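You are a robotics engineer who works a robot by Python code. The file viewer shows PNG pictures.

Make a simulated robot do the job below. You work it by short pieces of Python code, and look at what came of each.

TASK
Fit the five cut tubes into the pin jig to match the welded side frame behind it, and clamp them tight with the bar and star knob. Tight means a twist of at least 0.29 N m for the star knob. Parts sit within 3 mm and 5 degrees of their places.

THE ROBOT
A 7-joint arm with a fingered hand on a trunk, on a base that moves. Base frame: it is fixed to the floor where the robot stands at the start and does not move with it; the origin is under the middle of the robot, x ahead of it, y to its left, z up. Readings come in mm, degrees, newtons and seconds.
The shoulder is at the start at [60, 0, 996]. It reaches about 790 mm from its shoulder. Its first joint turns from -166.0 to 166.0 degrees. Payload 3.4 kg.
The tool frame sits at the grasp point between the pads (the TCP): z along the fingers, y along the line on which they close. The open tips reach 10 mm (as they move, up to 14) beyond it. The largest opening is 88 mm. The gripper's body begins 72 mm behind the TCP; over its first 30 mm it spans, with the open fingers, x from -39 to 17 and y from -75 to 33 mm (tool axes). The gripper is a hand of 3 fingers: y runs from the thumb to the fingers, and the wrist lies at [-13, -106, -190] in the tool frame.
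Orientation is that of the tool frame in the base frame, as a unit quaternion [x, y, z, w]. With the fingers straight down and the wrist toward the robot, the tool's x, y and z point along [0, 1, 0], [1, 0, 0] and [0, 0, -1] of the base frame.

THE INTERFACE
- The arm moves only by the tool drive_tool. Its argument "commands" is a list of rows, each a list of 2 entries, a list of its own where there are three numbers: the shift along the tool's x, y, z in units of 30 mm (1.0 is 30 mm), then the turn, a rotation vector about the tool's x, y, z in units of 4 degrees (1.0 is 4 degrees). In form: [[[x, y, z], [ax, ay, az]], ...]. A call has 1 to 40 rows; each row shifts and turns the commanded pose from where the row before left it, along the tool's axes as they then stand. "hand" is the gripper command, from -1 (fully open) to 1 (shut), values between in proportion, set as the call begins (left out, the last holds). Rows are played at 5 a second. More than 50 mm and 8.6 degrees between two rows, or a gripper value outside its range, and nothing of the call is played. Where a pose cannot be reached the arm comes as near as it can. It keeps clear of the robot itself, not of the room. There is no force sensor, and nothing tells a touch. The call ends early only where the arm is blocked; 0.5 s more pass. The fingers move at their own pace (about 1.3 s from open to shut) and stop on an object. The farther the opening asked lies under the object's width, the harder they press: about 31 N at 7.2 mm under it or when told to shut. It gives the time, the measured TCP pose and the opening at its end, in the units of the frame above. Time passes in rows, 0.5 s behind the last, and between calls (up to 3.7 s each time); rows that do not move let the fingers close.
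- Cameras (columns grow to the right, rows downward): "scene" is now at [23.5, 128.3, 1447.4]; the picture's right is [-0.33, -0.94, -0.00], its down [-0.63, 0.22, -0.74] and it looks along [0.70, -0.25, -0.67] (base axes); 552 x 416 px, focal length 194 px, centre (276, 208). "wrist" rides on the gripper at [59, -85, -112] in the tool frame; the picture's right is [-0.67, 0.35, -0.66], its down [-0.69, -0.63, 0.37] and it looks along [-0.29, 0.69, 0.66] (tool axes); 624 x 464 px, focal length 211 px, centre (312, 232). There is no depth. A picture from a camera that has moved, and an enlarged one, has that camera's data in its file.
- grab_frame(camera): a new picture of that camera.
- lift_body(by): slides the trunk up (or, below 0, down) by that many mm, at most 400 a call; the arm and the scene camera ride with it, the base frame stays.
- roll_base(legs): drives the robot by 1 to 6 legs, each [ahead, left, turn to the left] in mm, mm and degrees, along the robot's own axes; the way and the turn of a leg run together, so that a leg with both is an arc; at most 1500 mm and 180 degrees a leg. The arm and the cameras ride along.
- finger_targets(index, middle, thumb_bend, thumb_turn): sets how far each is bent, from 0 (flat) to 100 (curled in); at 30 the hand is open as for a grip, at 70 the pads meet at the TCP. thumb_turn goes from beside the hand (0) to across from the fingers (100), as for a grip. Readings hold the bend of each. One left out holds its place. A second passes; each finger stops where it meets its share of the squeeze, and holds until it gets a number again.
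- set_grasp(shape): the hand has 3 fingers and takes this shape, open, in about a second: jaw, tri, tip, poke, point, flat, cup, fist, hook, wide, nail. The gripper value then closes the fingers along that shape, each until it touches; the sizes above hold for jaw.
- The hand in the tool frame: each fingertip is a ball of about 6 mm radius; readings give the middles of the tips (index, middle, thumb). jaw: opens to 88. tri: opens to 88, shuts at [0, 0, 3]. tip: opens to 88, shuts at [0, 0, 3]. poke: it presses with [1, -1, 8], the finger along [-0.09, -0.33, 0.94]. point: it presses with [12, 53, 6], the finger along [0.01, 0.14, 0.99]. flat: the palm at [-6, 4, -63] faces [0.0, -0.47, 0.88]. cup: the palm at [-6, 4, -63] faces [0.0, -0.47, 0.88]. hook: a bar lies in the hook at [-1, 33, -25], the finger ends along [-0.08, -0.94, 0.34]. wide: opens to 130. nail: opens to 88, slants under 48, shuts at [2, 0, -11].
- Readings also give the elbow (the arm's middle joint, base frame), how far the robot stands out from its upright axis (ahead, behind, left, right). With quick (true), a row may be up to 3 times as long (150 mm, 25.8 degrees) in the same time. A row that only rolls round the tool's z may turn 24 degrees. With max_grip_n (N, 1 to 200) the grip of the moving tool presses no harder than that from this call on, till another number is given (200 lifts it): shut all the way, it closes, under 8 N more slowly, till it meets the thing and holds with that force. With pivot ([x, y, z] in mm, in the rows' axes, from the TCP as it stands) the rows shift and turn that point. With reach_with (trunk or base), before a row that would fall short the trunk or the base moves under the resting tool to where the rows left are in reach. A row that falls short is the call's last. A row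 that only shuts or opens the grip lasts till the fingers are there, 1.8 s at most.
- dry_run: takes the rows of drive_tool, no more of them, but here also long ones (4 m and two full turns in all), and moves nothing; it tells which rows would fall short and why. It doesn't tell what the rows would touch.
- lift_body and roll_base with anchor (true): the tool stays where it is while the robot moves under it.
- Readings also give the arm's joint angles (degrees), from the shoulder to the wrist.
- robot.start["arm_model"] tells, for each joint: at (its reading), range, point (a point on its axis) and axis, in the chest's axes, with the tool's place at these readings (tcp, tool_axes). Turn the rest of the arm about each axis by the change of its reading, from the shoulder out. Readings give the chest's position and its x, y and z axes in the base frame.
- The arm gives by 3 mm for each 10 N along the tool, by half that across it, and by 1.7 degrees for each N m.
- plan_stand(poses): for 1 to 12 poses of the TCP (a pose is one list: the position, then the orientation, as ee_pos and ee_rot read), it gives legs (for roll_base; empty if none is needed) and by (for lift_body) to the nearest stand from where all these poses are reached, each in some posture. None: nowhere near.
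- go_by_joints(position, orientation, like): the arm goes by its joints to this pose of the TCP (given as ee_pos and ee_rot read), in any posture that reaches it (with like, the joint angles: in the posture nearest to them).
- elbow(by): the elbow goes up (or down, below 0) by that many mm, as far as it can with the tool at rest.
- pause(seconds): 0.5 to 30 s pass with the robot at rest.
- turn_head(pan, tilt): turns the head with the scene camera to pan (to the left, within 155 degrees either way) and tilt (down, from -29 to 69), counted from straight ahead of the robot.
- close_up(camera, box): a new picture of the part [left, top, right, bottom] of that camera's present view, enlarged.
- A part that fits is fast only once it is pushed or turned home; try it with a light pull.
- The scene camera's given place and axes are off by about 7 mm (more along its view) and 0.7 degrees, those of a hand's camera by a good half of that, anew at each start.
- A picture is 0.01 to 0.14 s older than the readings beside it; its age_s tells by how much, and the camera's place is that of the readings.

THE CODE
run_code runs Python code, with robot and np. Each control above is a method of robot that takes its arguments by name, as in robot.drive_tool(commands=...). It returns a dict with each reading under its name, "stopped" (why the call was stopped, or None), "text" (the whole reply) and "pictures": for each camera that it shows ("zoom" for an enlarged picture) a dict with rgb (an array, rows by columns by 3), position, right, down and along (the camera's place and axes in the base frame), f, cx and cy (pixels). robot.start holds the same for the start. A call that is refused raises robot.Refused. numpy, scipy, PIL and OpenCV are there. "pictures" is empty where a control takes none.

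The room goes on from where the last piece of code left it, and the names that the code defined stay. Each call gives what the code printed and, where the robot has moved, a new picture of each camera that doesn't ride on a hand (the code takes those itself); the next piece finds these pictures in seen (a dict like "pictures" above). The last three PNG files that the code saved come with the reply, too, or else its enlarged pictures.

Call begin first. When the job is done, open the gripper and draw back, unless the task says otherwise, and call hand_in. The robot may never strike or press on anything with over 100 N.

Request:
begin()

```text
The code runs in /workdir/runs/start0.
clock: 0.0
ee_pos: [278.9, -272.0, 1093.7]
ee_rot: [0.707, 0.707, 0.001, 0.0]
finger_gap: 87.2
shape: jaw
bend: [30.0, 30.0, 30.0, 97.0]
fingertips: [[4.9, 48.9, 1.8], [-9.3, 50.4, 3.6], [0.2, -49.8, 1.0]]
joint angles: [50.8, -9.0, -15.4, 100.1, 32.3, 74.6, -71.2]
elbow: [50.4, 1.5, 1258.6]
trunk travel left (down, up): [-469.0, 121.0]
robot x, y, heading: [-0.9, -0.9, -0.0]
stands out: [343.0, 245.0, 240.0, 329.0]
chest position: [-1.3, 0.2, 996.0]
chest axes: [[1.0, 0.0, 0.0008], [0.0, 1.0, -0.0002], [-0.0008, 0.0002, 1.0]]
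head pan, tilt: [-19.5, 42.0]
at 0 s; pictures: scene
```

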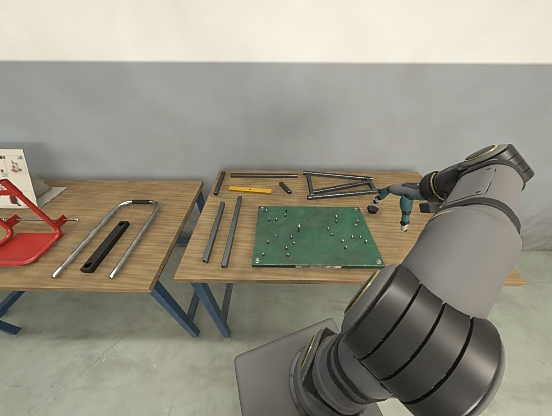

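```python
import json
print({k:v for k,v in robot.start.items() if k not in('pictures','text')})
from PIL import Image
def save(p,name,scale=1):
    im=Image.fromarray(p['rgb'])
    if scale!=1: im=im.resize((int(im.width*scale),int(im.height*scale)),Image.LANCZOS)
    im.save(name)
r=robot.close_up(camera='scene',box=[190,150,440,290])
print(r['text']); p=r['pictures']['zoom']; print({k:v for k,v in p.items() if k!='rgb'},p['rgb'].shape)
save(p,'a.png')
r=robot.close_up(camera='scene',box=[245,195,385,275]);save(r['pictures']['zoom'],'b.png')
r=robot.close_up(camera='scene',box=[295,160,395,220]);save(r['pictures']['zoom'],'c.png')
```

```text
{'stopped': None, 'clock': 0.0, 'ee_pos': [278.9, -272.0, 1093.7], 'ee_rot': [0.707, 0.707, 0.001, 0.0], 'finger_gap': 87.2, 'shape': 'jaw', 'bend': [30.0, 30.0, 30.0, 97.0], 'fingertips': [[4.9, 48.9, 1.8], [-9.3, 50.4, 3.6], [0.2, -49.8, 1.0]], 'joint angles': [50.8, -9.0, -15.4, 100.1, 32.3, 74.6, -71.2], 'elbow': [50.4, 1.5, 1258.6], 'trunk travel left (down, up)': [-469.0, 121.0], 'robot x, y, heading': [-0.9, -0.9, -0.0], 'stands out': [343.0, 245.0, 240.0, 329.0], 'chest position': [-1.3, 0.2, 996.0], 'chest axes': [[1.0, 0.0, 0.0008], [0.0, 1.0, -0.0002], [-0.0008, 0.0002, 1.0]], 'head pan, tilt': [-19.5, 42.0], 'arm_model': {'at': [50.77, -9.01, -15.37, 100.09, 32.35, 74.63, -71.15], 'range': [[-164.0, 164.0], [-84.0, 118.0], [-147.0, 147.0], [2.0, 147.0], [-164.0, 164.0], [-115.0, 115.0], [-172.0, 172.0]], 'point': [[60.6, -0.2, -153.2], [60.8, -0.2, 0.3], [53.1, 9.3, 77.5], [48.8, 0.3, 262.7], [88.4, -91.7, 294.4], [174.6, -284.5, 289.2], [216.7, -284.5, 233.2]], 'axis': [[-0.0008, 0.0002, -1.0], [0.7746, 0.6325, -0.0005], [-0.0983, 0.1211, 0.9878], [0.9125, 0.4071, 0.0409], [0.4082, -0.9125, -0.0248], [0.7563, 0.3229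, 0.569], [0.6011, 0.0002, -0.7991]], 'slides': [False, False, False, False, False, False, False], 'tcp': [280.4, -271.7, 99.3], 'tool_axes': [[0.0001, 1.0, 0.0003], [1.0, -0.0001, -0.0008], [-0.0008, 0.0003, -1.0]]}}
2.21 times; it has an f, cx and cy of its own
{'position': array([  23.5,  128.3, 1447.4]), 'right': array([-3.332e-01, -9.429e-01, -1.000e-04]), 'down': array([-0.6297,  0.2226, -0.7442]), 'along': array([ 0.7017, -0.2479, -0.6679]), 'f': 428.8, 'cx': 189.9, 'cy': 181.5, 'age_s': 0.047} (416, 552, 3)
at 0 s; pictures: a.png, b.png, c.png
```

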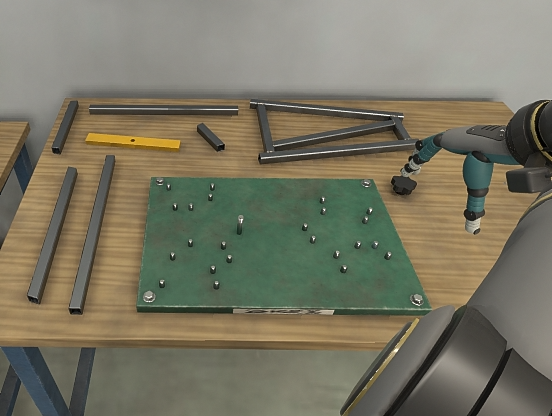

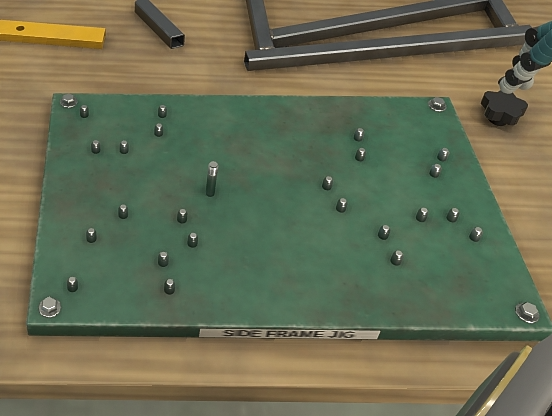

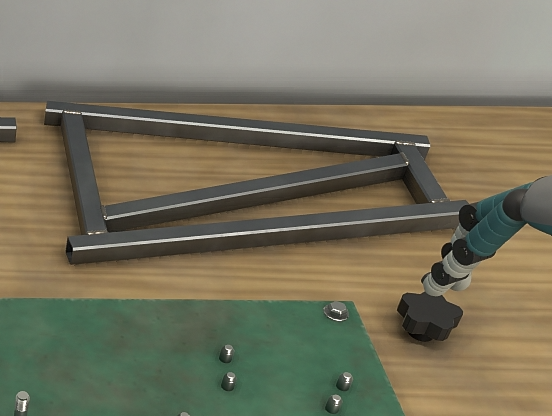

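```python
from scipy.spatial.transform import Rotation as Rot
import cv2, pickle
np.set_printoptions(precision=2,suppress=True,linewidth=150)
PICS={}
def ray(p,u,v):
    d=np.array(p['along'])+np.array(p['right'])*(u-p['cx'])/p['f']+np.array(p['down'])*(v-p['cy'])/p['f']
    return np.array(p['position'],float),d/np.linalg.norm(d)
def onz(p,u,v,z):
    o,d=ray(p,u,v); return o+d*(z-o[2])/d[2]
def proj(p,X):
    d=np.array(X,float)-np.array(p['position'])
    z=d@np.array(p['along'])
    return np.stack([p['cx']+p['f']*(d@np.array(p['right']))/z,p['cy']+p['f']*(d@np.array(p['down']))/z],-1)
def tri(obs):
    A=np.zeros((3,3));b=np.zeros(3)
    for p,u,v in obs:
        o,d=ray(p,u,v);M=np.eye(3)-np.outer(d,d);A+=M;b+=M@o
    X=np.linalg.solve(A,b)
    return X,[np.round(proj(p,X)-[u,v],1) for p,u,v in obs]
def grab(cam,name,scale=1):
    r=robot.grab_frame(camera=cam);p=r['pictures'][cam];PICS[name]=p;save(p,name+'.png',scale);return p
def zoom(cam,box,name,scale=1):
    r=robot.close_up(camera=cam,box=[int(x) for x in box]);p=r['pictures']['zoom'];PICS[name]=p;save(p,name+'.png',scale);return p
p=grab('wrist','w0',1.5)
print({k:v for k,v in p.items() if k!='rgb'})
PICS['s0']=robot.start['pictures']['scene']
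zoom('scene',[190,160,310,280],'s0a')
zoom('scene',[340,160,540,300],'s0b')
```

```text
{'position': array([ 193.8, -213.7, 1206.7]), 'right': array([ 0.35, -0.67,  0.66]), 'down': array([-0.63, -0.69, -0.37]), 'along': array([ 0.69, -0.28, -0.66]), 'f': 211.2, 'cx': 312.0, 'cy': 232.0, 'age_s': 0.046}
at 0 s; pictures: w0.png, s0a.png, s0b.png
```

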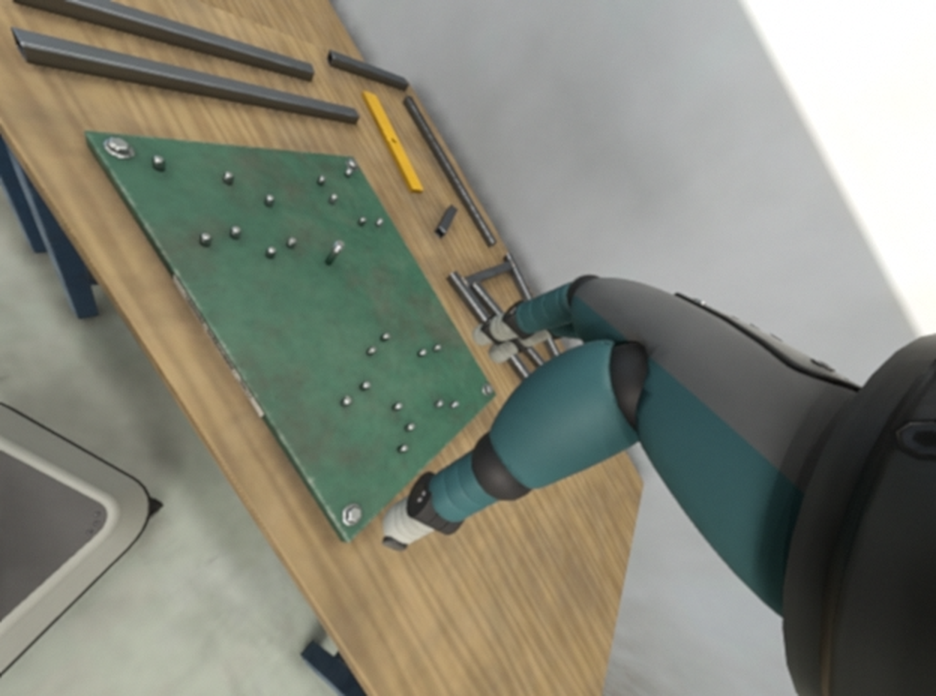

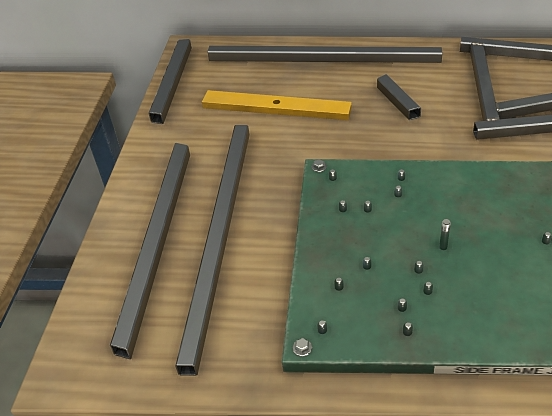

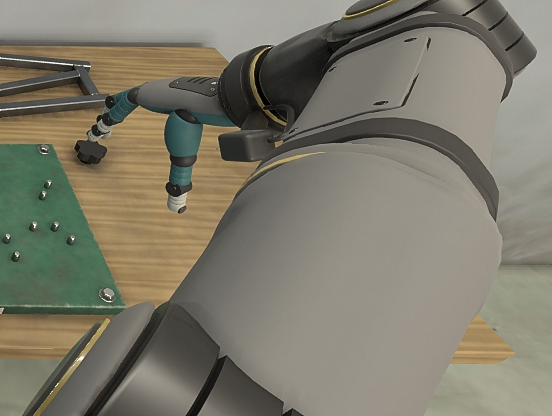

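```python
w=PICS['w0'];a=PICS['s0a'];b=PICS['s0b']
print(repr(w['right'].tolist()),w['along'].tolist())
for o in [[(w,118/1.5,147/1.5),(a,302,346)],[(w,350/1.5,166/1.5),(a,319,165)],[(w,351/1.5,514/1.5),(b,107,294)],[(w,487/1.5,390/1.5),(b,44,149)],[(w,339/1.5,246/1.5),(a,446,222)],[(w,87/1.5,132/1.5),(a,283,363)]]:
    print(tri(o))
```

```text
[0.3494, -0.6697, 0.6553] [0.6943, -0.2846, -0.661]
(array([411.84,  60.44, 851.86]), [array([ 0.2, -0.1]), array([0.1, 0.2])])
(array([664.01, -32.46, 856.57]), [array([ 0.9, -0.6]), array([0. , 1.8])])
(array([ 270.05, -346.14,  843.48]), [array([-0.3,  1.5]), array([-1.5, -1.1])])
(array([ 513.63, -424.43,  865.5 ]), [array([-0.5,  0.3]), array([ 0. , -0.9])])
(array([ 488.73, -132.16,  890.64]), [array([ 0.2, -0.2]), array([0.1, 0.3])])
(array([404.26,  83.12, 845.91]), [array([-0.5,  0.3]), array([-0.3, -0.8])])
at 0 s; pictures: none, as the robot has not moved
```

```python
th=np.radians(-19.5)
U=np.array([np.cos(th),np.sin(th),0]);V=np.array([-np.sin(th),np.cos(th),0]);Z=np.array([0,0,1.])
def T2B(u,v,z): return U*u+V*v+Z*z
def B2T(X): X=np.array(X);return np.array([X@U,X@V,X[2]])
def rect(ps,z,ur,vr,s,name,grid=50):
    us=np.arange(ur[1],ur[0],-1/s);vs=np.arange(vr[1],vr[0],-1/s)
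    UU,VV=np.meshgrid(us,vs,indexing='ij')
    X=UU[...,None]*U+VV[...,None]*V+Z*z
    out=np.zeros(X.shape,np.uint8)
    for p in ps:
        q=proj(p,X).astype(np.float32)-0.5
        h,w_=p['rgb'].shape[:2]
        im=cv2.remap(np.ascontiguousarray(p['rgb']),q[...,0],q[...,1],cv2.INTER_CUBIC)
        m=(q[...,0]>=0)&(q[...,0]<w_-1)&(q[...,1]>=0)&(q[...,1]<h-1)&(((X-p['position'])@p['along'])>0)
        out[m]=im[m]
    if grid:
        for u in np.arange(np.ceil(ur[0]/grid)*grid,ur[1],grid):
            y=int(round((ur[1]-u)*s));cv2.line(out,(0,y),(12,y),(255,255,0),1);cv2.putText(out,str(int(u)),(14,y+4),0,0.4,(255,255,0),1)
        for v in np.arange(np.ceil(vr[0]/grid)*grid,vr[1],grid):
            x=int(round((vr[1]-v)*s));cv2.line(out,(x,0),(x,12),(255,255,0),1);cv2.putText(out,str(int(v)),(x-12,24),0,0.4,(255,255,0),1)
    if name: Image.fromarray(out).save(name)
    return out
ps=[PICS['s0']]
for i,(x,y) in enumerate([(x,y) for y in (160,222) for x in (165,250,335)]):
    ps.append(zoom('scene',[x,y,x+92,y+69],f'm{i}'))
rect(ps,850,(280,950),(-450,520),1.3,'top.png');
```

```text
at 0 s; pictures: m4.png, m5.png, top.png
```

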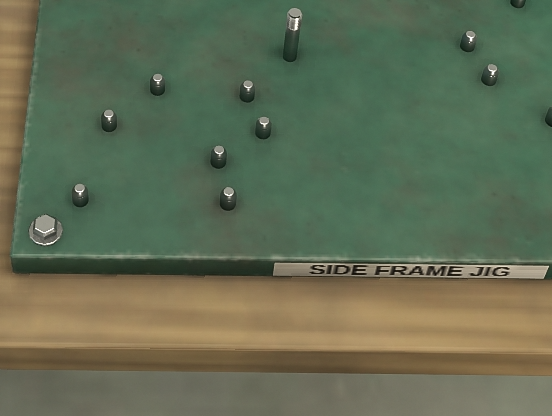

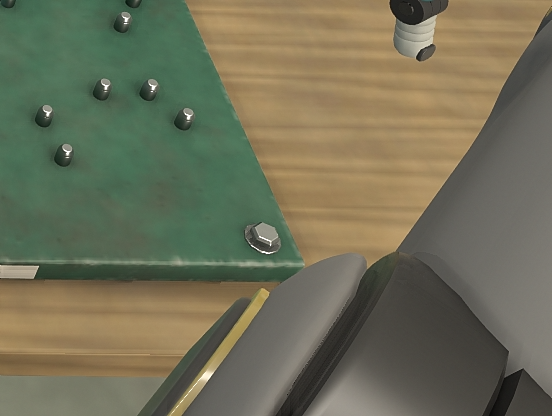

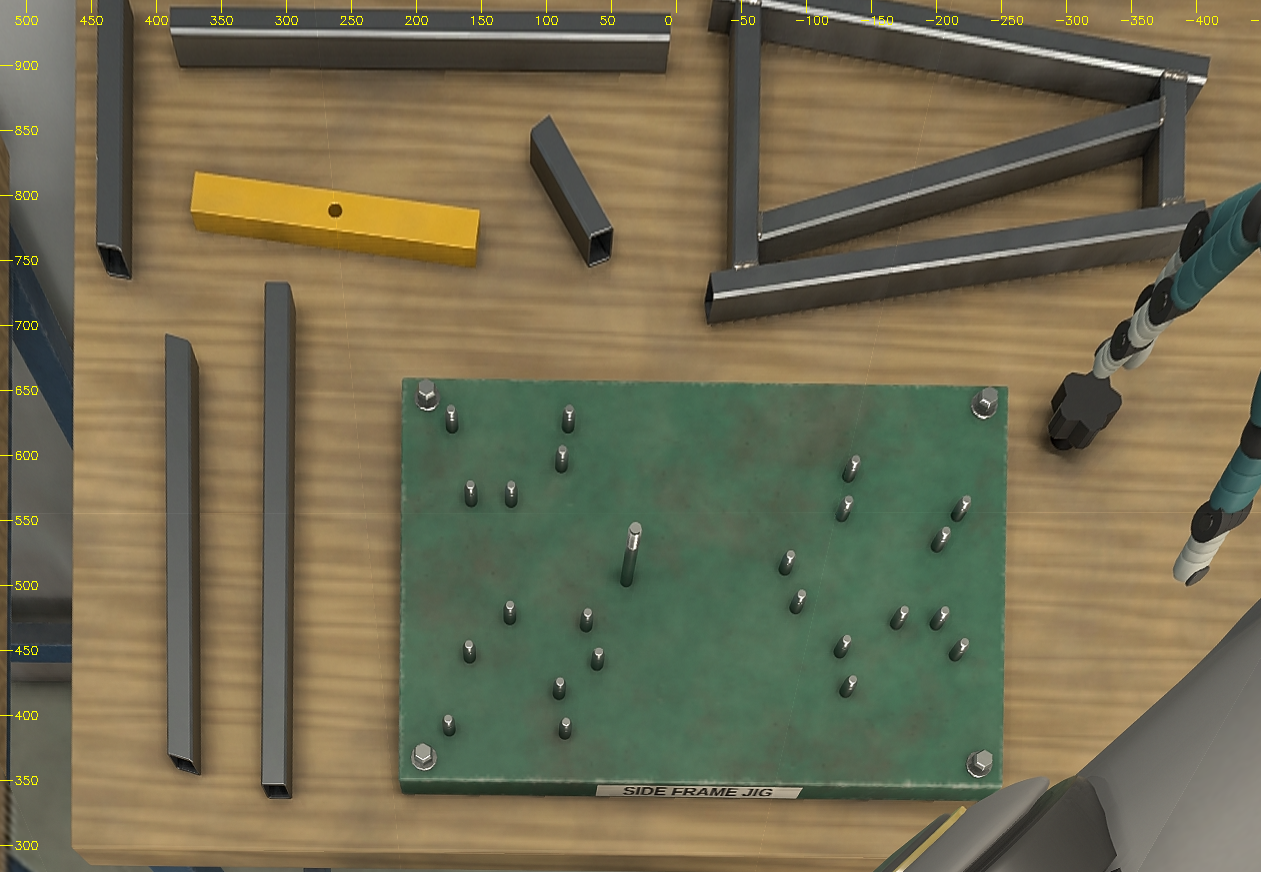

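```python
import time
r=robot.turn_head(pan=-19.5,tilt=69);print(r['text'])
grab('scene','d0',1.6)
r=robot.turn_head(pan=50,tilt=65)
grab('scene','d1',1.6)
def quat(yaw,tilt=0):
    # yaw: direction of tool y (deg) in the table frame (0 = along +u, 90 = along +v); tilt about tool x
    a=th+np.radians(yaw);y=np.array([np.cos(a),np.sin(a),0]);z=-Z;x=np.cross(y,z)
    return (Rot.from_matrix(np.stack([x,y,z],1))*Rot.from_euler('x',tilt,degrees=True))
def pose(u,v,z,yaw,tilt=0): return list(T2B(u,v,z))+list(quat(yaw,tilt).as_quat())
for name,P in dict(far=[pose(925,195,845,0)],cross=[pose(855,432,845,90)],short=[pose(815,80,845,-60)],rail=[pose(540,305,845,90)],bar=[pose(790,262,840,0)]).items():
    print(name,robot.plan_stand(poses=[[float(x) for x in q] for q in P])['text'])
```

```text
clock: 1.3
ee_pos: [279.0, -272.1, 1093.6]
ee_rot: [0.707, 0.707, 0.001, 0.0]
finger_gap: 87.2
shape: jaw
bend: [30.0, 30.0, 30.0, 97.0]
fingertips: [[4.9, 48.9, 1.8], [-9.3, 50.4, 3.6], [0.2, -49.8, 1.0]]
joint angles: [50.8, -9.0, -15.4, 100.1, 32.4, 74.6, -71.2]
elbow: [50.4, 1.5, 1258.6]
trunk travel left (down, up): [-469.0, 121.0]
robot x, y, heading: [-0.9, -0.9, -0.0]
stands out: [343.0, 245.0, 237.0, 329.0]
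chest position: [-1.3, 0.2, 996.0]
chest axes: [[1.0, 0.0, 0.0008], [0.0, 1.0, -0.0002], [-0.0008, 0.0002, 1.0]]
head pan, tilt: [-19.5, 68.8]
far legs: [[300.0, -75.0, 0.0]]
by: -200.0
cross legs: None
by: None
short legs: [[300.0, -75.0, 0.0]]
by: -200.0
rail legs: [[75.0, 0.0, 0.0]]
by: 0.0
bar legs: [[300.0, 0.0, 0.0]]
by: -200.0
at 3 s; pictures: scene, d0.png, d1.png
```

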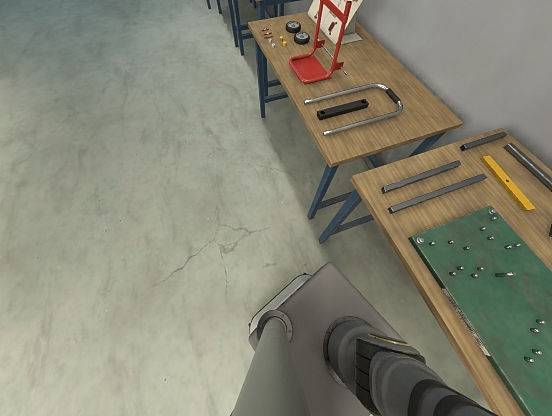

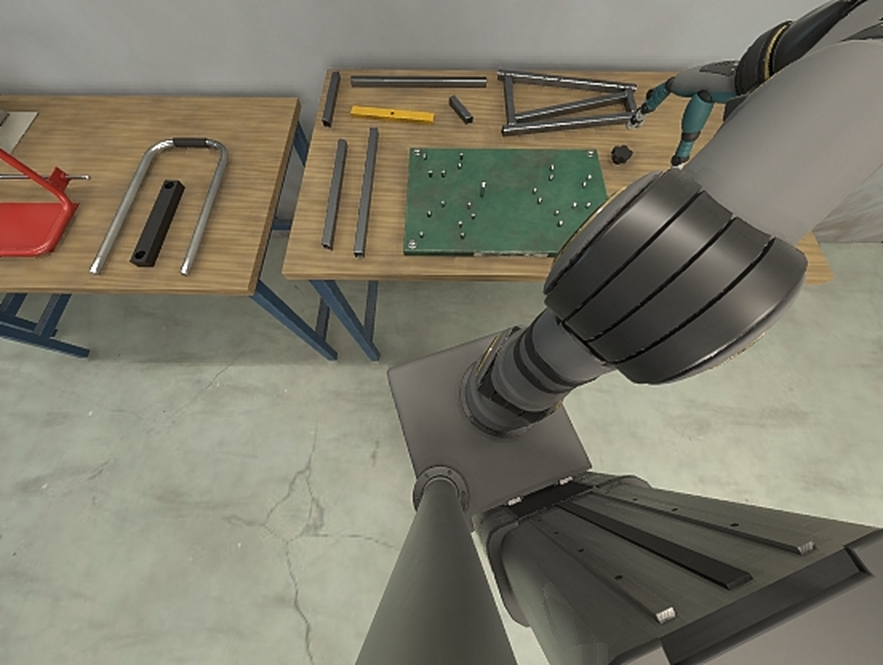

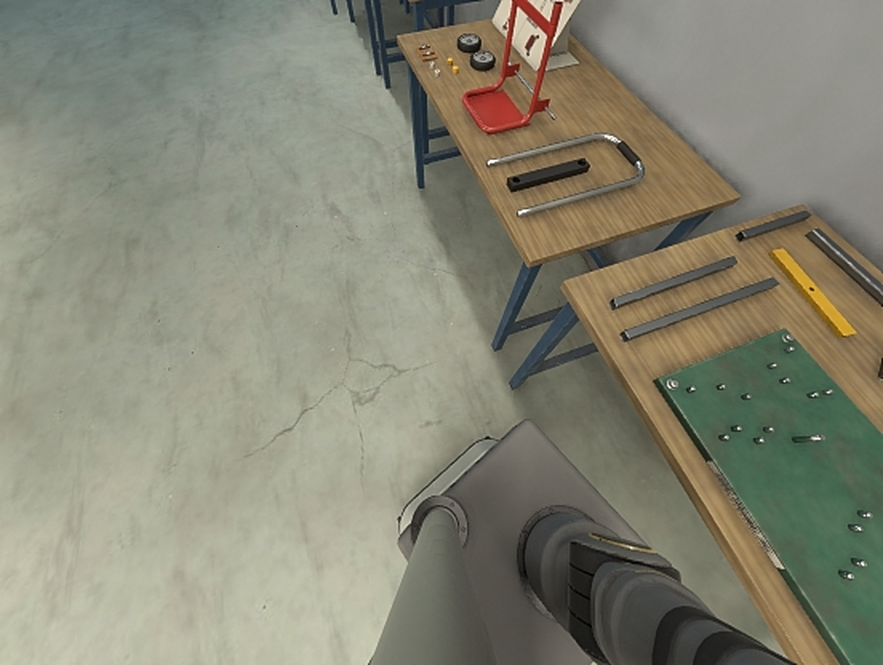

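```python
d0=PICS['d0'];d1=PICS['d1']
print(d0['position'],d1['position'])
for z in (650,700,720,750,780,800):
    print(z,'flange',onz(d0,510/1.6,388/1.6,z),onz(d1,570/1.6,565/1.6,z),'corner',onz(d0,388/1.6,369/1.6,z),onz(d1,528/1.6,419/1.6,z))
print('leg feet',B2T(onz(d0,376/1.6,359/1.6,0)),B2T(onz(d1,514/1.6,388/1.6,0)))
robot.turn_head(pan=-19.5,tilt=69)
zoom('scene',[230,170,400,320],'d2',1.5)
print(robot.start['text'])
```

```text
[  -5.6  138.6 1411.9] [ -19.8  207.5 1416. ]
650 flange [ 80.39 -70.32 650.  ] [ 77.18 -80.56 650.  ] corner [226.7  199.63 650.  ] [223.37 172.48 650.  ]
700 flange [ 74.75 -56.61 700.  ] [ 70.85 -61.76 700.  ] corner [211.45 195.62 700.  ] [207.49 174.77 700.  ]
720 flange [ 72.49 -51.12 720.  ] [ 68.32 -54.24 720.  ] corner [205.36 194.02 720.  ] [201.14 175.68 720.  ]
750 flange [ 69.1 -42.9 750. ] [ 64.52 -42.95 750.  ] corner [196.21 191.62 750.  ] [191.62 177.05 750.  ]
780 flange [ 65.72 -34.67 780.  ] [ 60.72 -31.67 780.  ] corner [187.06 189.21 780.  ] [182.1  178.42 780.  ]
800 flange [ 63.46 -29.19 800.  ] [ 58.19 -24.15 800.  ] corner [180.97 187.61 800.  ] [175.75 179.34 800.  ]
leg feet [364.92 438.81   0.  ] [361.37 426.85   0.  ]
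clock: 0.0
ee_pos: [278.9, -272.0, 1093.7]
ee_rot: [0.707, 0.707, 0.001, 0.0]
finger_gap: 87.2
shape: jaw
bend: [30.0, 30.0, 30.0, 97.0]
fingertips: [[4.9, 48.9, 1.8], [-9.3, 50.4, 3.6], [0.2, -49.8, 1.0]]
joint angles: [50.8, -9.0, -15.4, 100.1, 32.3, 74.6, -71.2]
elbow: [50.4, 1.5, 1258.6]
trunk travel left (down, up): [-469.0, 121.0]
robot x, y, heading: [-0.9, -0.9, -0.0]
stands out: [343.0, 245.0, 240.0, 329.0]
chest position: [-1.3, 0.2, 996.0]
chest axes: [[1.0, 0.0, 0.0008], [0.0, 1.0, -0.0002], [-0.0008, 0.0002, 1.0]]
head pan, tilt: [-19.5, 42.0]
at 5 s; pictures: scene, d2.png
```

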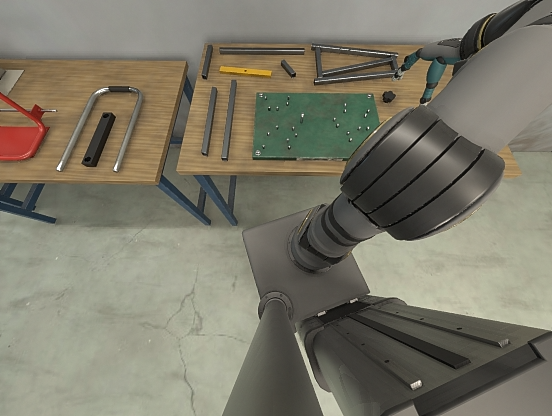

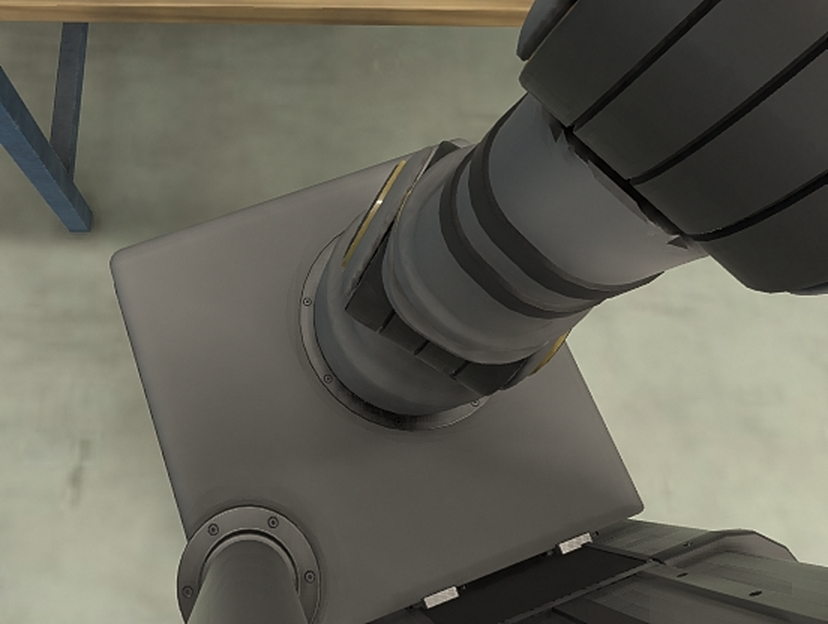

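```python
S={}
def upd(r):
    S.update({k:v for k,v in r.items() if k not in('pictures',)})
    if r.get('stopped'): print('STOPPED:',r['stopped'])
    return r
def cur(): return np.array(S['ee_pos'],float),Rot.from_quat(S['ee_rot'])
def yawof(R):
    y=R.as_matrix()[:,1]; return np.degrees(np.arctan2(y@V,y@U))
def st():
    p,R=cur(); z=R.as_matrix()[:,2]
    print('t',S['clock'],'uvz',B2T(p),'yaw %.2f'%yawof(R),'zaxis',np.round(np.degrees(B2T(z)[:2]),2),'gap',S['finger_gap'],'J',S['joint angles'],'base',S['robot x, y, heading'],'chestz',S['chest position'][2],'elbow',B2T(S['elbow']))
def rows_to(p0,R0,p1,R1,step=25,astep=5,n=None):
    w=(R0.inv()*R1).as_rotvec()
    if n is None: n=int(max(1,np.ceil(np.linalg.norm(p1-p0)/step),np.ceil(np.degrees(np.linalg.norm(w))/astep)))
    rows=[];R=R0;dR=Rot.from_rotvec(w/n)
    for i in range(n):
        s=R.inv().apply((p1-p0)/n)
        rows.append([[float(x) for x in s/30],[float(x) for x in np.degrees(w/n)/4]]);R=R*dR
    return rows
def play(rows,**kw):
    r=None
    for i in range(0,len(rows),40):
        r=upd(robot.drive_tool(commands=rows[i:i+40],**kw))
        if r.get('stopped'): break
    return r
def dry(p1,R1):
    p0,R0=cur()
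    return robot.dry_run(commands=rows_to(p0,R0,p1,R1,step=45,astep=8))
def move(p1,R1=None,step=25,astep=5,**kw):
    p0,R0=cur()
    if R1 is None:R1=R0
    return play(rows_to(p0,R0,np.array(p1,float),R1,step,astep),**kw)
ZERO=[[0,0,0],[0,0,0]]
r=upd(robot.lift_body(by=118));st()
print(dry(T2B(130,-330,900),quat(110))['text'])
print(dry(T2B(130,-330,900),quat(90))['text'])
```

```text
t 7.1 uvz [ 353.11 -162.24 1211.2 ] yaw 19.50 zaxis [0.05 0.1 ] gap 87.3 J [50.8, -9.0, -15.4, 100.1, 32.4, 74.6, -71.2] base [-0.9, -0.9, -0.0] chestz 1114.1 elbow [  44.     15.05 1375.5 ]
every row is in reach
fingertips at the last pose, as now bent (base frame): [[7.0, -307.0, 900.0], [21.0, -305.0, 899.0], [13.0, -406.0, 901.0]]
every row is in reach
fingertips at the last pose, as now bent (base frame): [[24.0, -308.0, 900.0], [38.0, -312.0, 899.0], [-4.0, -403.0, 901.0]]
at 7 s; pictures: scene
```

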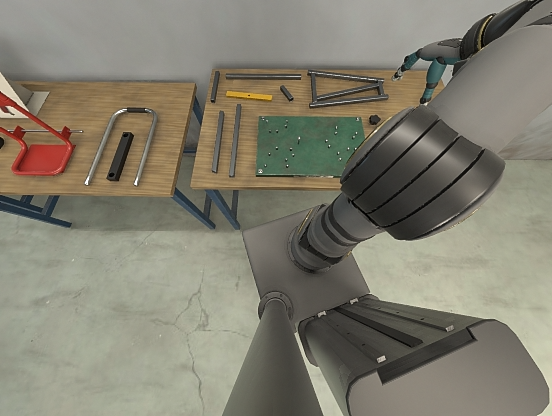

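```python
print(dry(T2B(130,-330,830),quat(100,-25))['text'])
move(T2B(130,-330,1000),quat(100,-10));st()
move(T2B(130,-330,830),quat(100,-25));st()
grab('wrist','w1',1.5)
```

```text
every row is in reach
fingertips at the last pose, as now bent (base frame): [[15.0, -310.0, 851.0], [29.0, -311.0, 850.0], [5.0, -400.0, 810.0]]
t 11.8 uvz [ 129.59 -330.6  1002.4 ] yaw 100.07 zaxis [-1.59  9.62] gap 87.3 J [103.5, 43.3, 10.6, 73.7, -2.3, 110.1, -173.0] base [-0.9, -0.9, -0.0] chestz 1112.8 elbow [  85.99 -181.72 1279.8 ]
t 14.2 uvz [ 131.36 -327.22  830.8 ] yaw 99.89 zaxis [-4.01 23.71] gap 87.3 J [102.4, 82.3, 13.2, 45.4, -7.8, 114.9, -172.1] base [-0.9, -0.9, -0.0] chestz 1113.1 elbow [  98.54 -235.73 1117.3 ]
at 14 s; pictures: scene, w1.png
```

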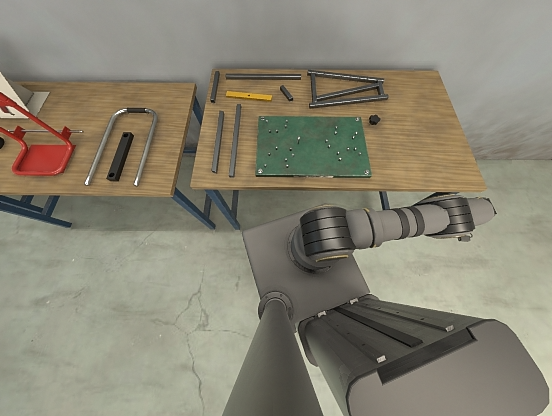

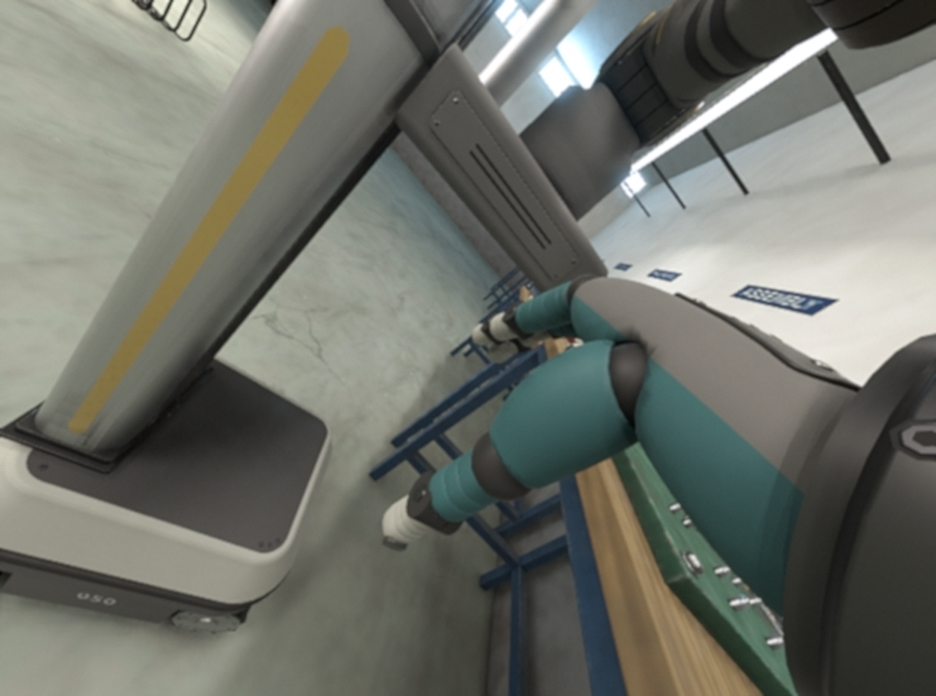

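```python
print(S['stands out'])
w=PICS['w1']
def ony(p,u,v,y):
    o,d=ray(p,u,v); return o+d*(y-o[1])/d[1]
for y in (-80,-110,-140,-180):
    print(y,[ony(w,a/1.5,b/1.5,y) for a,b in [(455,45),(397,118),(607,270),(545,288)]])
for z in (200,250,300):
    print('base',z,onz(w,327/1.5,428/1.5,z),onz(w,280/1.5,552/1.5,z))
for z in (100,200,300): print('beam',z,B2T(onz(w,518/1.5,570/1.5,z)),B2T(onz(w,517/1.5,690/1.5,z)))
for z in (0,):print('foot',B2T(onz(w,373/1.5,474/1.5,z)),B2T(onz(w,484/1.5,582/1.5,z)))
zoom('wrist',[240,0,440,210],'w1z',1.3)
d0=PICS['d0']
print([onz(d0,a/1.6,b/1.6,843) for a,b in [(388,369),(591,470),(518,327)]])
```

```text
[245.0, 245.0, 237.0, 579.0]
-80 [array([-115.07,  -80.  ,  961.47]), array([-114.07,  -80.  ,  882.61]), array([169.47, -80.  , 961.97]), array([133.66, -80.  , 888.96])]
-110 [array([-111.17, -110.  ,  956.38]), array([-110.24, -110.  ,  883.65]), array([ 151.25, -110.  ,  956.84]), array([ 118.22, -110.  ,  889.51])]
-140 [array([-107.26, -140.  ,  951.29]), array([-106.41, -140.  ,  884.69]), array([ 133.03, -140.  ,  951.71]), array([ 102.79, -140.  ,  890.06])]
-180 [array([-102.04, -180.  ,  944.5 ]), array([-101.3 , -180.  ,  886.08]), array([ 108.74, -180.  ,  944.87]), array([  82.22, -180.  ,  890.79])]
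base 200 [187.78 190.62 200.  ] [ 196.18 -128.41  200.  ]
base 250 [169.63 143.46 250.  ] [ 177.43 -152.65  250.  ]
base 300 [151.49  96.3  300.  ] [ 158.68 -176.88  300.  ]
beam 100 [1072.28  532.25  100.  ] [1073.05  156.12  100.  ]
beam 200 [949.43 407.51 200.  ] [950.1   78.63 200.  ]
beam 300 [826.59 282.76 300.  ] [827.16   1.14 300.  ]
foot [356.36 446.17  -0.  ] [984.97 461.6    0.  ]
[array([167.85, 184.17, 843.  ]), array([-113.07,  -89.08,  843.  ]), array([164.35, -81.81, 843.  ])]
at 14 s; pictures: w1z.png
```

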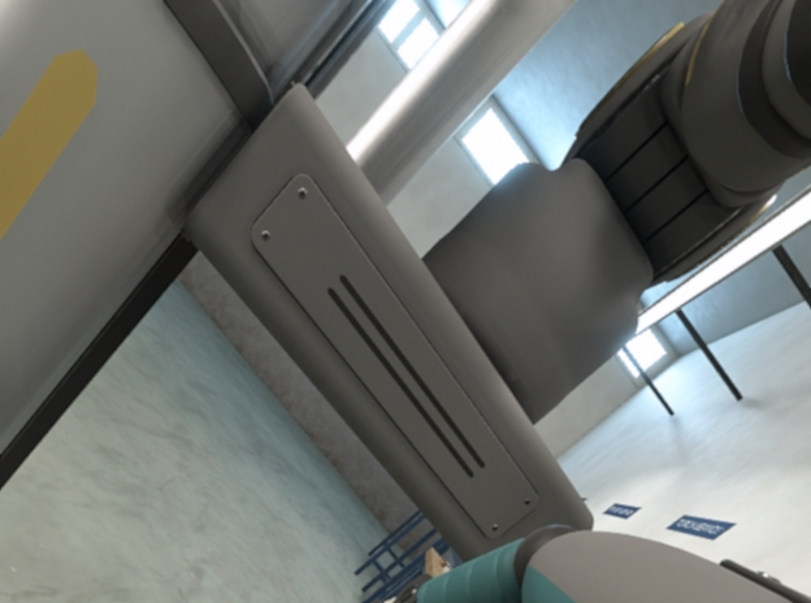

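```python
def zoom_at(cam,X,name,zf=6,scale=1,base=None):
    if base is None:
        base=robot.grab_frame(camera=cam)['pictures'][cam]
    H,W=base['rgb'].shape[:2]
    c=proj(base,X);w_=W/zf;h_=H/zf
    x0=min(max(c[0]-w_/2,0),W-w_);y0=min(max(c[1]-h_/2,0),H-h_)
    return zoom(cam,[round(x0),round(y0),round(x0)+round(w_),round(y0)+round(h_)],name,scale)
def jigshots(tag):
    b=grab('scene',tag)
    for i,(u,v) in enumerate([(570,115),(430,115),(570,-150),(430,-150),(500,-10)]):
        zoom_at('scene',T2B(u,v,860),f'{tag}_{i}',zf=5,base=b)
upd(robot.turn_head(pan=-30,tilt=55));jigshots('jA')
upd(robot.lift_body(by=-200));upd(robot.turn_head(pan=-30,tilt=45));jigshots('jB')
upd(robot.lift_body(by=-200));upd(robot.turn_head(pan=-30,tilt=35));jigshots('jC')
st()
zoom_at('scene',T2B(430,90,860),'x1',zf=6,scale=2)
zoom_at('scene',T2B(505,35,870),'x2',zf=6,scale=2)
zoom_at('scene',T2B(620,-295,850),'x3',zf=6,scale=2)
```

```text
t 23.6 uvz [ 131.35 -328.07  429.9 ] yaw 99.89 zaxis [-4.01 23.71] gap 87.3 J [102.0, 82.8, 12.3, 44.6, -7.2, 115.0, -172.6] base [-0.9, -0.9, -0.0] chestz 716.0 elbow [  99.66 -237.98  714.1 ]
at 24 s; pictures: scene, x1.png, x2.png, x3.png
```

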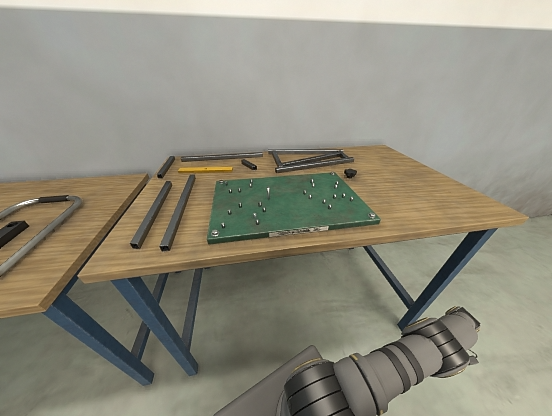

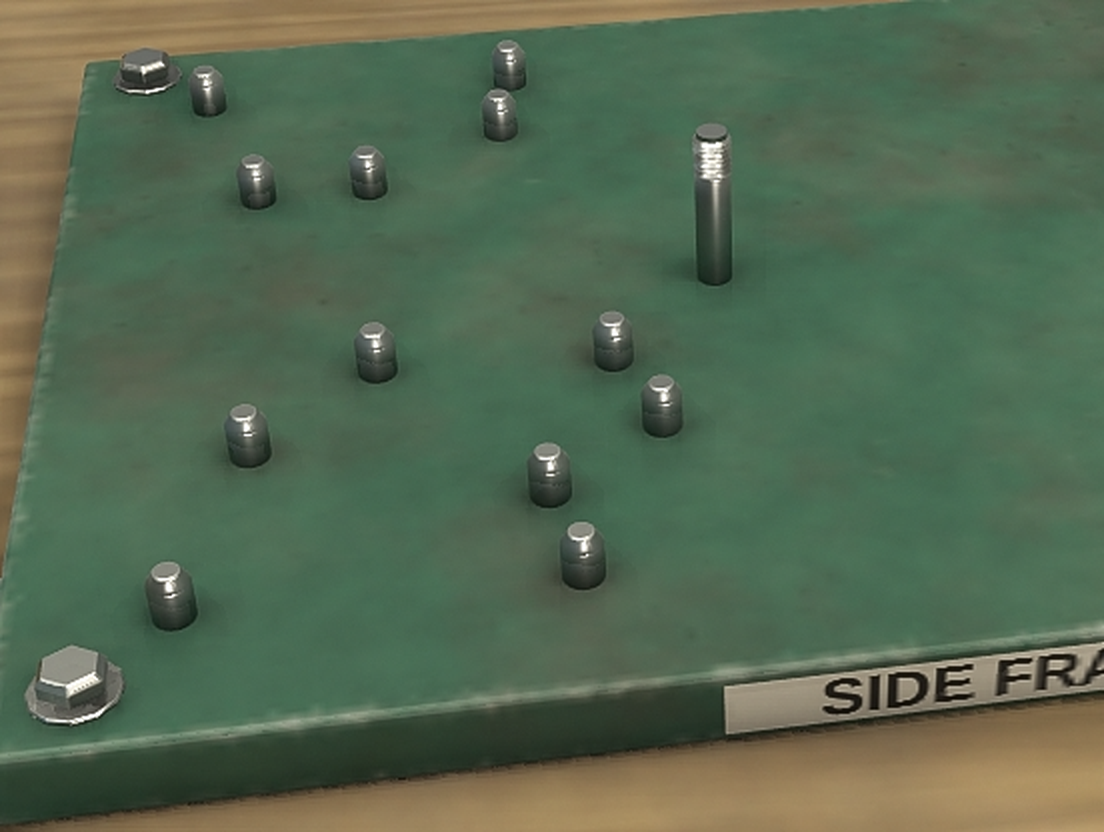

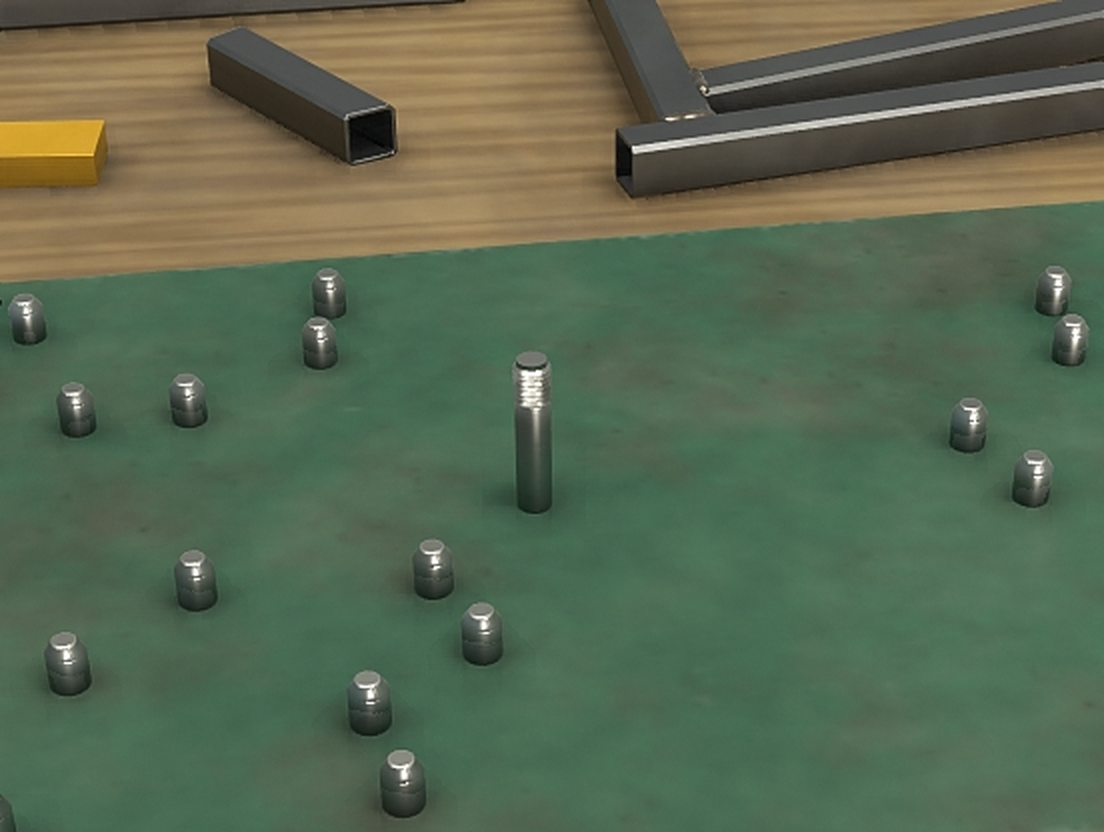

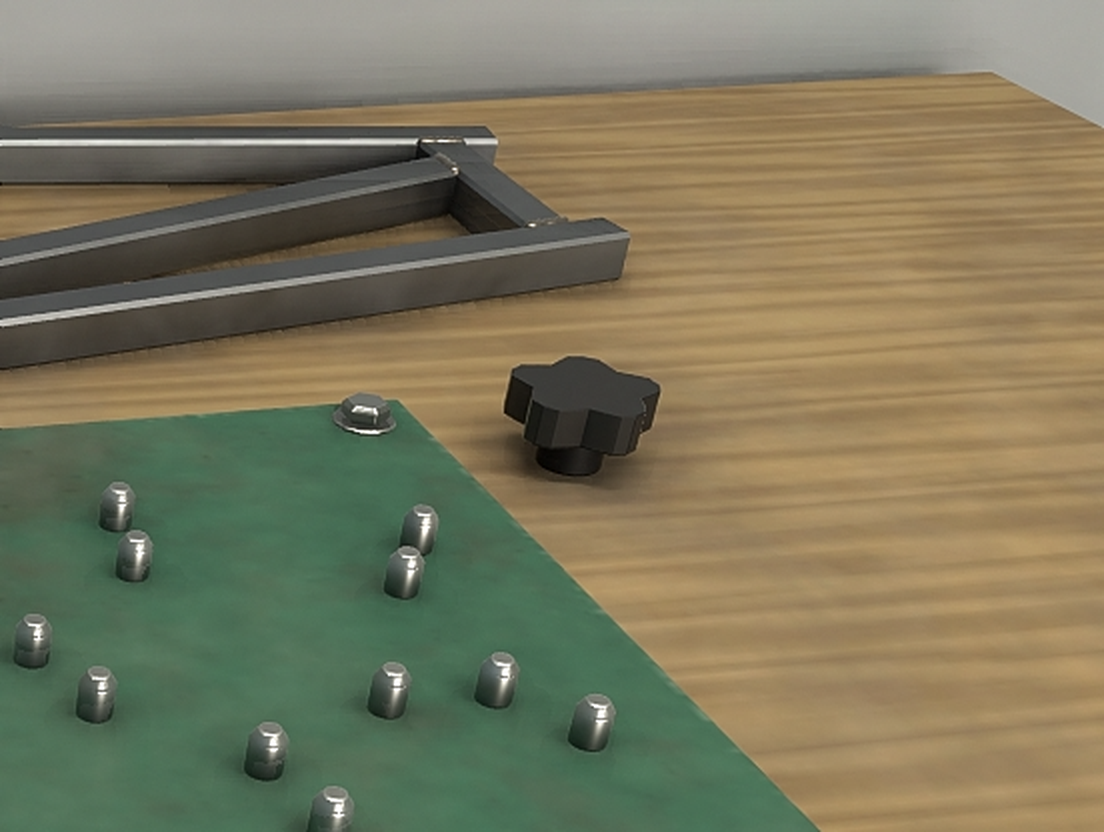

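```python
def partshots(tag):
    b=grab('scene',tag)
    for i,(u,v) in enumerate([(380,340),(690,340),(850,400),(820,230),(850,50),(620,-295)]):
        zoom_at('scene',T2B(u,v,845),f'{tag}_{i}',zf=6,base=b)
upd(robot.turn_head(pan=-5,tilt=30));partshots('pC')
upd(robot.lift_body(by=400));upd(robot.turn_head(pan=-5,tilt=50));partshots('pA')
st()
move(T2B(130,-330,1050),quat(90,0));st()
print(dry(T2B(480,-100,1000),quat(0))['text'])
move(T2B(400,-200,1050),quat(20));st()
move(T2B(520,-50,960),quat(0));st()
grab('wrist','w2',1.5)
```

```text
t 31.9 uvz [ 130.22 -328.47  828.7 ] yaw 99.86 zaxis [-4.12 23.68] gap 87.3 J [102.1, 82.0, 12.5, 45.2, -7.3, 115.2, -172.4] base [-0.9, -0.9, -0.0] chestz 1110.4 elbow [  96.56 -239.72 1115.5 ]
t 34.3 uvz [ 131.25 -329.59 1051.7 ] yaw 90.27 zaxis [-0.11 -0.02] gap 87.3 J [109.5, 31.1, 15.3, 80.2, 1.4, 105.5, -164.4] base [-0.9, -0.9, -0.0] chestz 1110.4 elbow [  65.31 -142.79 1317.9 ]
every row is in reach
fingertips at the last pose, as now bent (base frame): [[467.0, -267.0, 997.0], [463.0, -281.0, 996.0], [372.0, -239.0, 998.0]]
t 37.9 uvz [ 400.05 -200.14 1049.  ] yaw 19.99 zaxis [-0.01  0.26] gap 87.3 J [85.6, 10.8, 20.7, 109.1, 39.2, 51.8, -88.7] base [-0.9, -0.9, -0.0] chestz 1111.0 elbow [  98.1   -46.95 1357.8 ]
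t 40.5 uvz [521.36 -49.61 961.5 ] yaw -0.29 zaxis [ 0.28 -0.2 ] gap 87.3 J [43.1, 20.7, 11.9, 114.5, 24.1, 9.5, -36.2] base [-0.9, -0.9, -0.0] chestz 1113.0 elbow [ 173.12  -23.35 1344.1 ]
at 41 s; pictures: scene, pA_4.png, pA_5.png, w2.png
```

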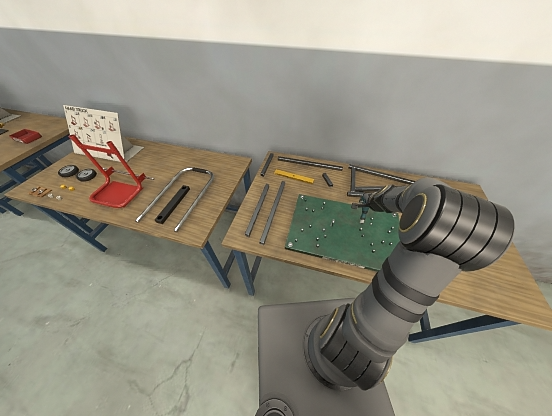

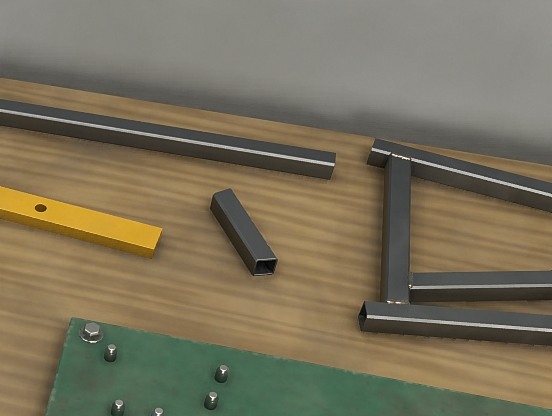

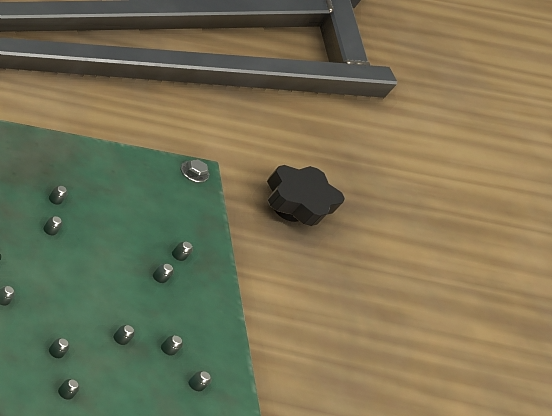

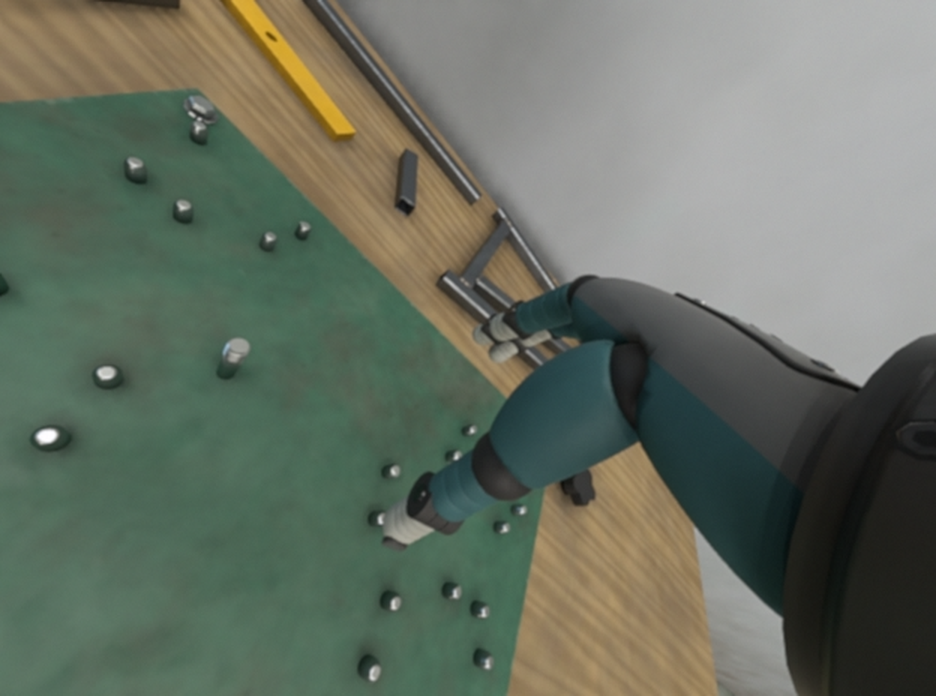

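```python
def show():
    p,R=cur();print(S['clock'],B2T(p),'%.2f'%yawof(R),np.round(np.degrees(B2T(R.as_matrix()[:,2])[:2]),2),S['chest position'],S['joint angles'])
for i in range(3):
    play([ZERO]);show()
print()
ims=[]
for i in range(6):
    play([[[0,0,-0.3],[0,0,0]]]*2);show()
    play([[[0,0,0.3],[0,0,0]]]*2+[ZERO]*2);show()
    ims.append(zoom('wrist',[100,200,204,277],'t%d'%i))
for p in ims:
    g=lambda q:np.float32(cv2.cvtColor(q['rgb'],cv2.COLOR_RGB2GRAY))
    print(cv2.phaseCorrelate(g(ims[0]),g(p))[0],p['position'],proj(p,T2B(505,35,892)),p['f'])
```

```text
41.5 [519.45 -50.18 960.7 ] -0.29 [ 0.21 -0.29] [-1.2, 1.0, 1113.0] [43.2, 20.8, 12.0, 114.7, 24.1, 9.4, -36.3]
41.8 [519.32 -50.12 960.5 ] -0.29 [ 0.12 -0.23] [-1.2, 1.0, 1113.0] [43.2, 20.8, 12.0, 114.7, 24.1, 9.3, -36.4]
42.1 [519.32 -50.12 960.6 ] -0.29 [ 0.12 -0.23] [-1.2, 1.0, 1113.0] [43.2, 20.8, 12.0, 114.7, 24.1, 9.3, -36.4]

43.2 [520.56 -52.12 978.1 ] -0.29 [ 0.12 -0.23] [-1.2, 1.0, 1112.9] [41.4, 18.2, 9.8, 114.1, 22.9, 12.6, -34.3]
44.1 [522.   -49.91 958.5 ] -0.29 [ 0.12 -0.23] [-1.2, 1.0, 1113.0] [43.3, 21.0, 12.1, 114.6, 24.1, 9.3, -36.5]
45.0 [521.32 -50.37 977.6 ] -0.29 [ 0.28 -0.2 ] [-1.2, 1.0, 1112.9] [41.4, 18.5, 9.9, 114.0, 22.9, 12.3, -34.4]
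46.1 [519.45 -50.5  959.9 ] -0.29 [ 0.12 -0.23] [-1.2, 1.0, 1113.0] [43.8, 21.0, 12.4, 114.7, 24.3, 9.3, -36.8]
47.1 [519.74 -52.2  977.9 ] -0.29 [ 0.28 -0.2 ] [-1.2, 1.0, 1112.9] [41.5, 18.3, 9.9, 114.0, 22.9, 12.4, -34.4]
47.9 [520.22 -52.67 960.3 ] -0.29 [ 0.12 -0.23] [-1.1, 1.0, 1113.0] [43.8, 20.9, 12.4, 114.7, 24.3, 9.4, -36.9]
48.8 [519.67 -50.21 977.9 ] -0.29 [ 0.31 -0.36] [-1.2, 1.0, 1112.9] [41.4, 18.3, 9.8, 114.2, 23.0, 12.4, -34.5]
49.8 [521.09 -50.34 959.6 ] -0.29 [ 0.12 -0.23] [-1.2, 1.0, 1113.0] [43.3, 20.9, 12.1, 114.7, 24.2, 9.3, -36.5]
50.6 [519.71 -50.62 978.5 ] -0.29 [ 0.28 -0.2 ] [-1.2, 1.0, 1112.9] [41.3, 18.3, 9.7, 114.0, 22.9, 12.5, -34.3]
51.5 [519.87 -50.78 961.8 ] -0.29 [ 0.12 -0.23] [-1.2, 1.0, 1113.0] [43.4, 20.8, 12.1, 114.7, 24.3, 9.4, -36.6]
52.5 [521.22 -50.09 978.9 ] -0.29 [ 0.12 -0.23] [-1.1, 1.0, 1112.9] [41.1, 18.4, 9.5, 113.8, 22.9, 12.6, -34.2]
53.5 [520.63 -50.83 960.2 ] -0.29 [ 0.12 -0.23] [-1.2, 0.9, 1113.0] [43.3, 21.2, 12.0, 114.3, 24.2, 9.5, -36.6]
(0.49999999999982947, -1.7053025658242404e-13) [ 413.7 -136.9 1069.7] [379.21 218.84] 1267.4
(-2.6950131999963673, -8.643754943475443) [ 414.  -136.5 1071.1] [381.23 228.91] 1267.4
(-4.364177769742412, -9.23230592641508) [ 413.9 -136.8 1071.5] [379.22 228.13] 1267.4
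(3.4996815130718346, -0.7742440010439395) [ 414.2 -137.  1071.2] [374.61 226.06] 1267.4
(2.300816045169938, -1.9543372726595862) [ 413.7 -137.1 1071.9] [376.93 226.16] 1267.4
(-11.733239271162631, -1.3078636449291707) [ 414.4 -138.9 1070.6] [356.77 223.39] 1267.4
at 53 s; pictures: scene, t3.png, t4.png, t5.png
```

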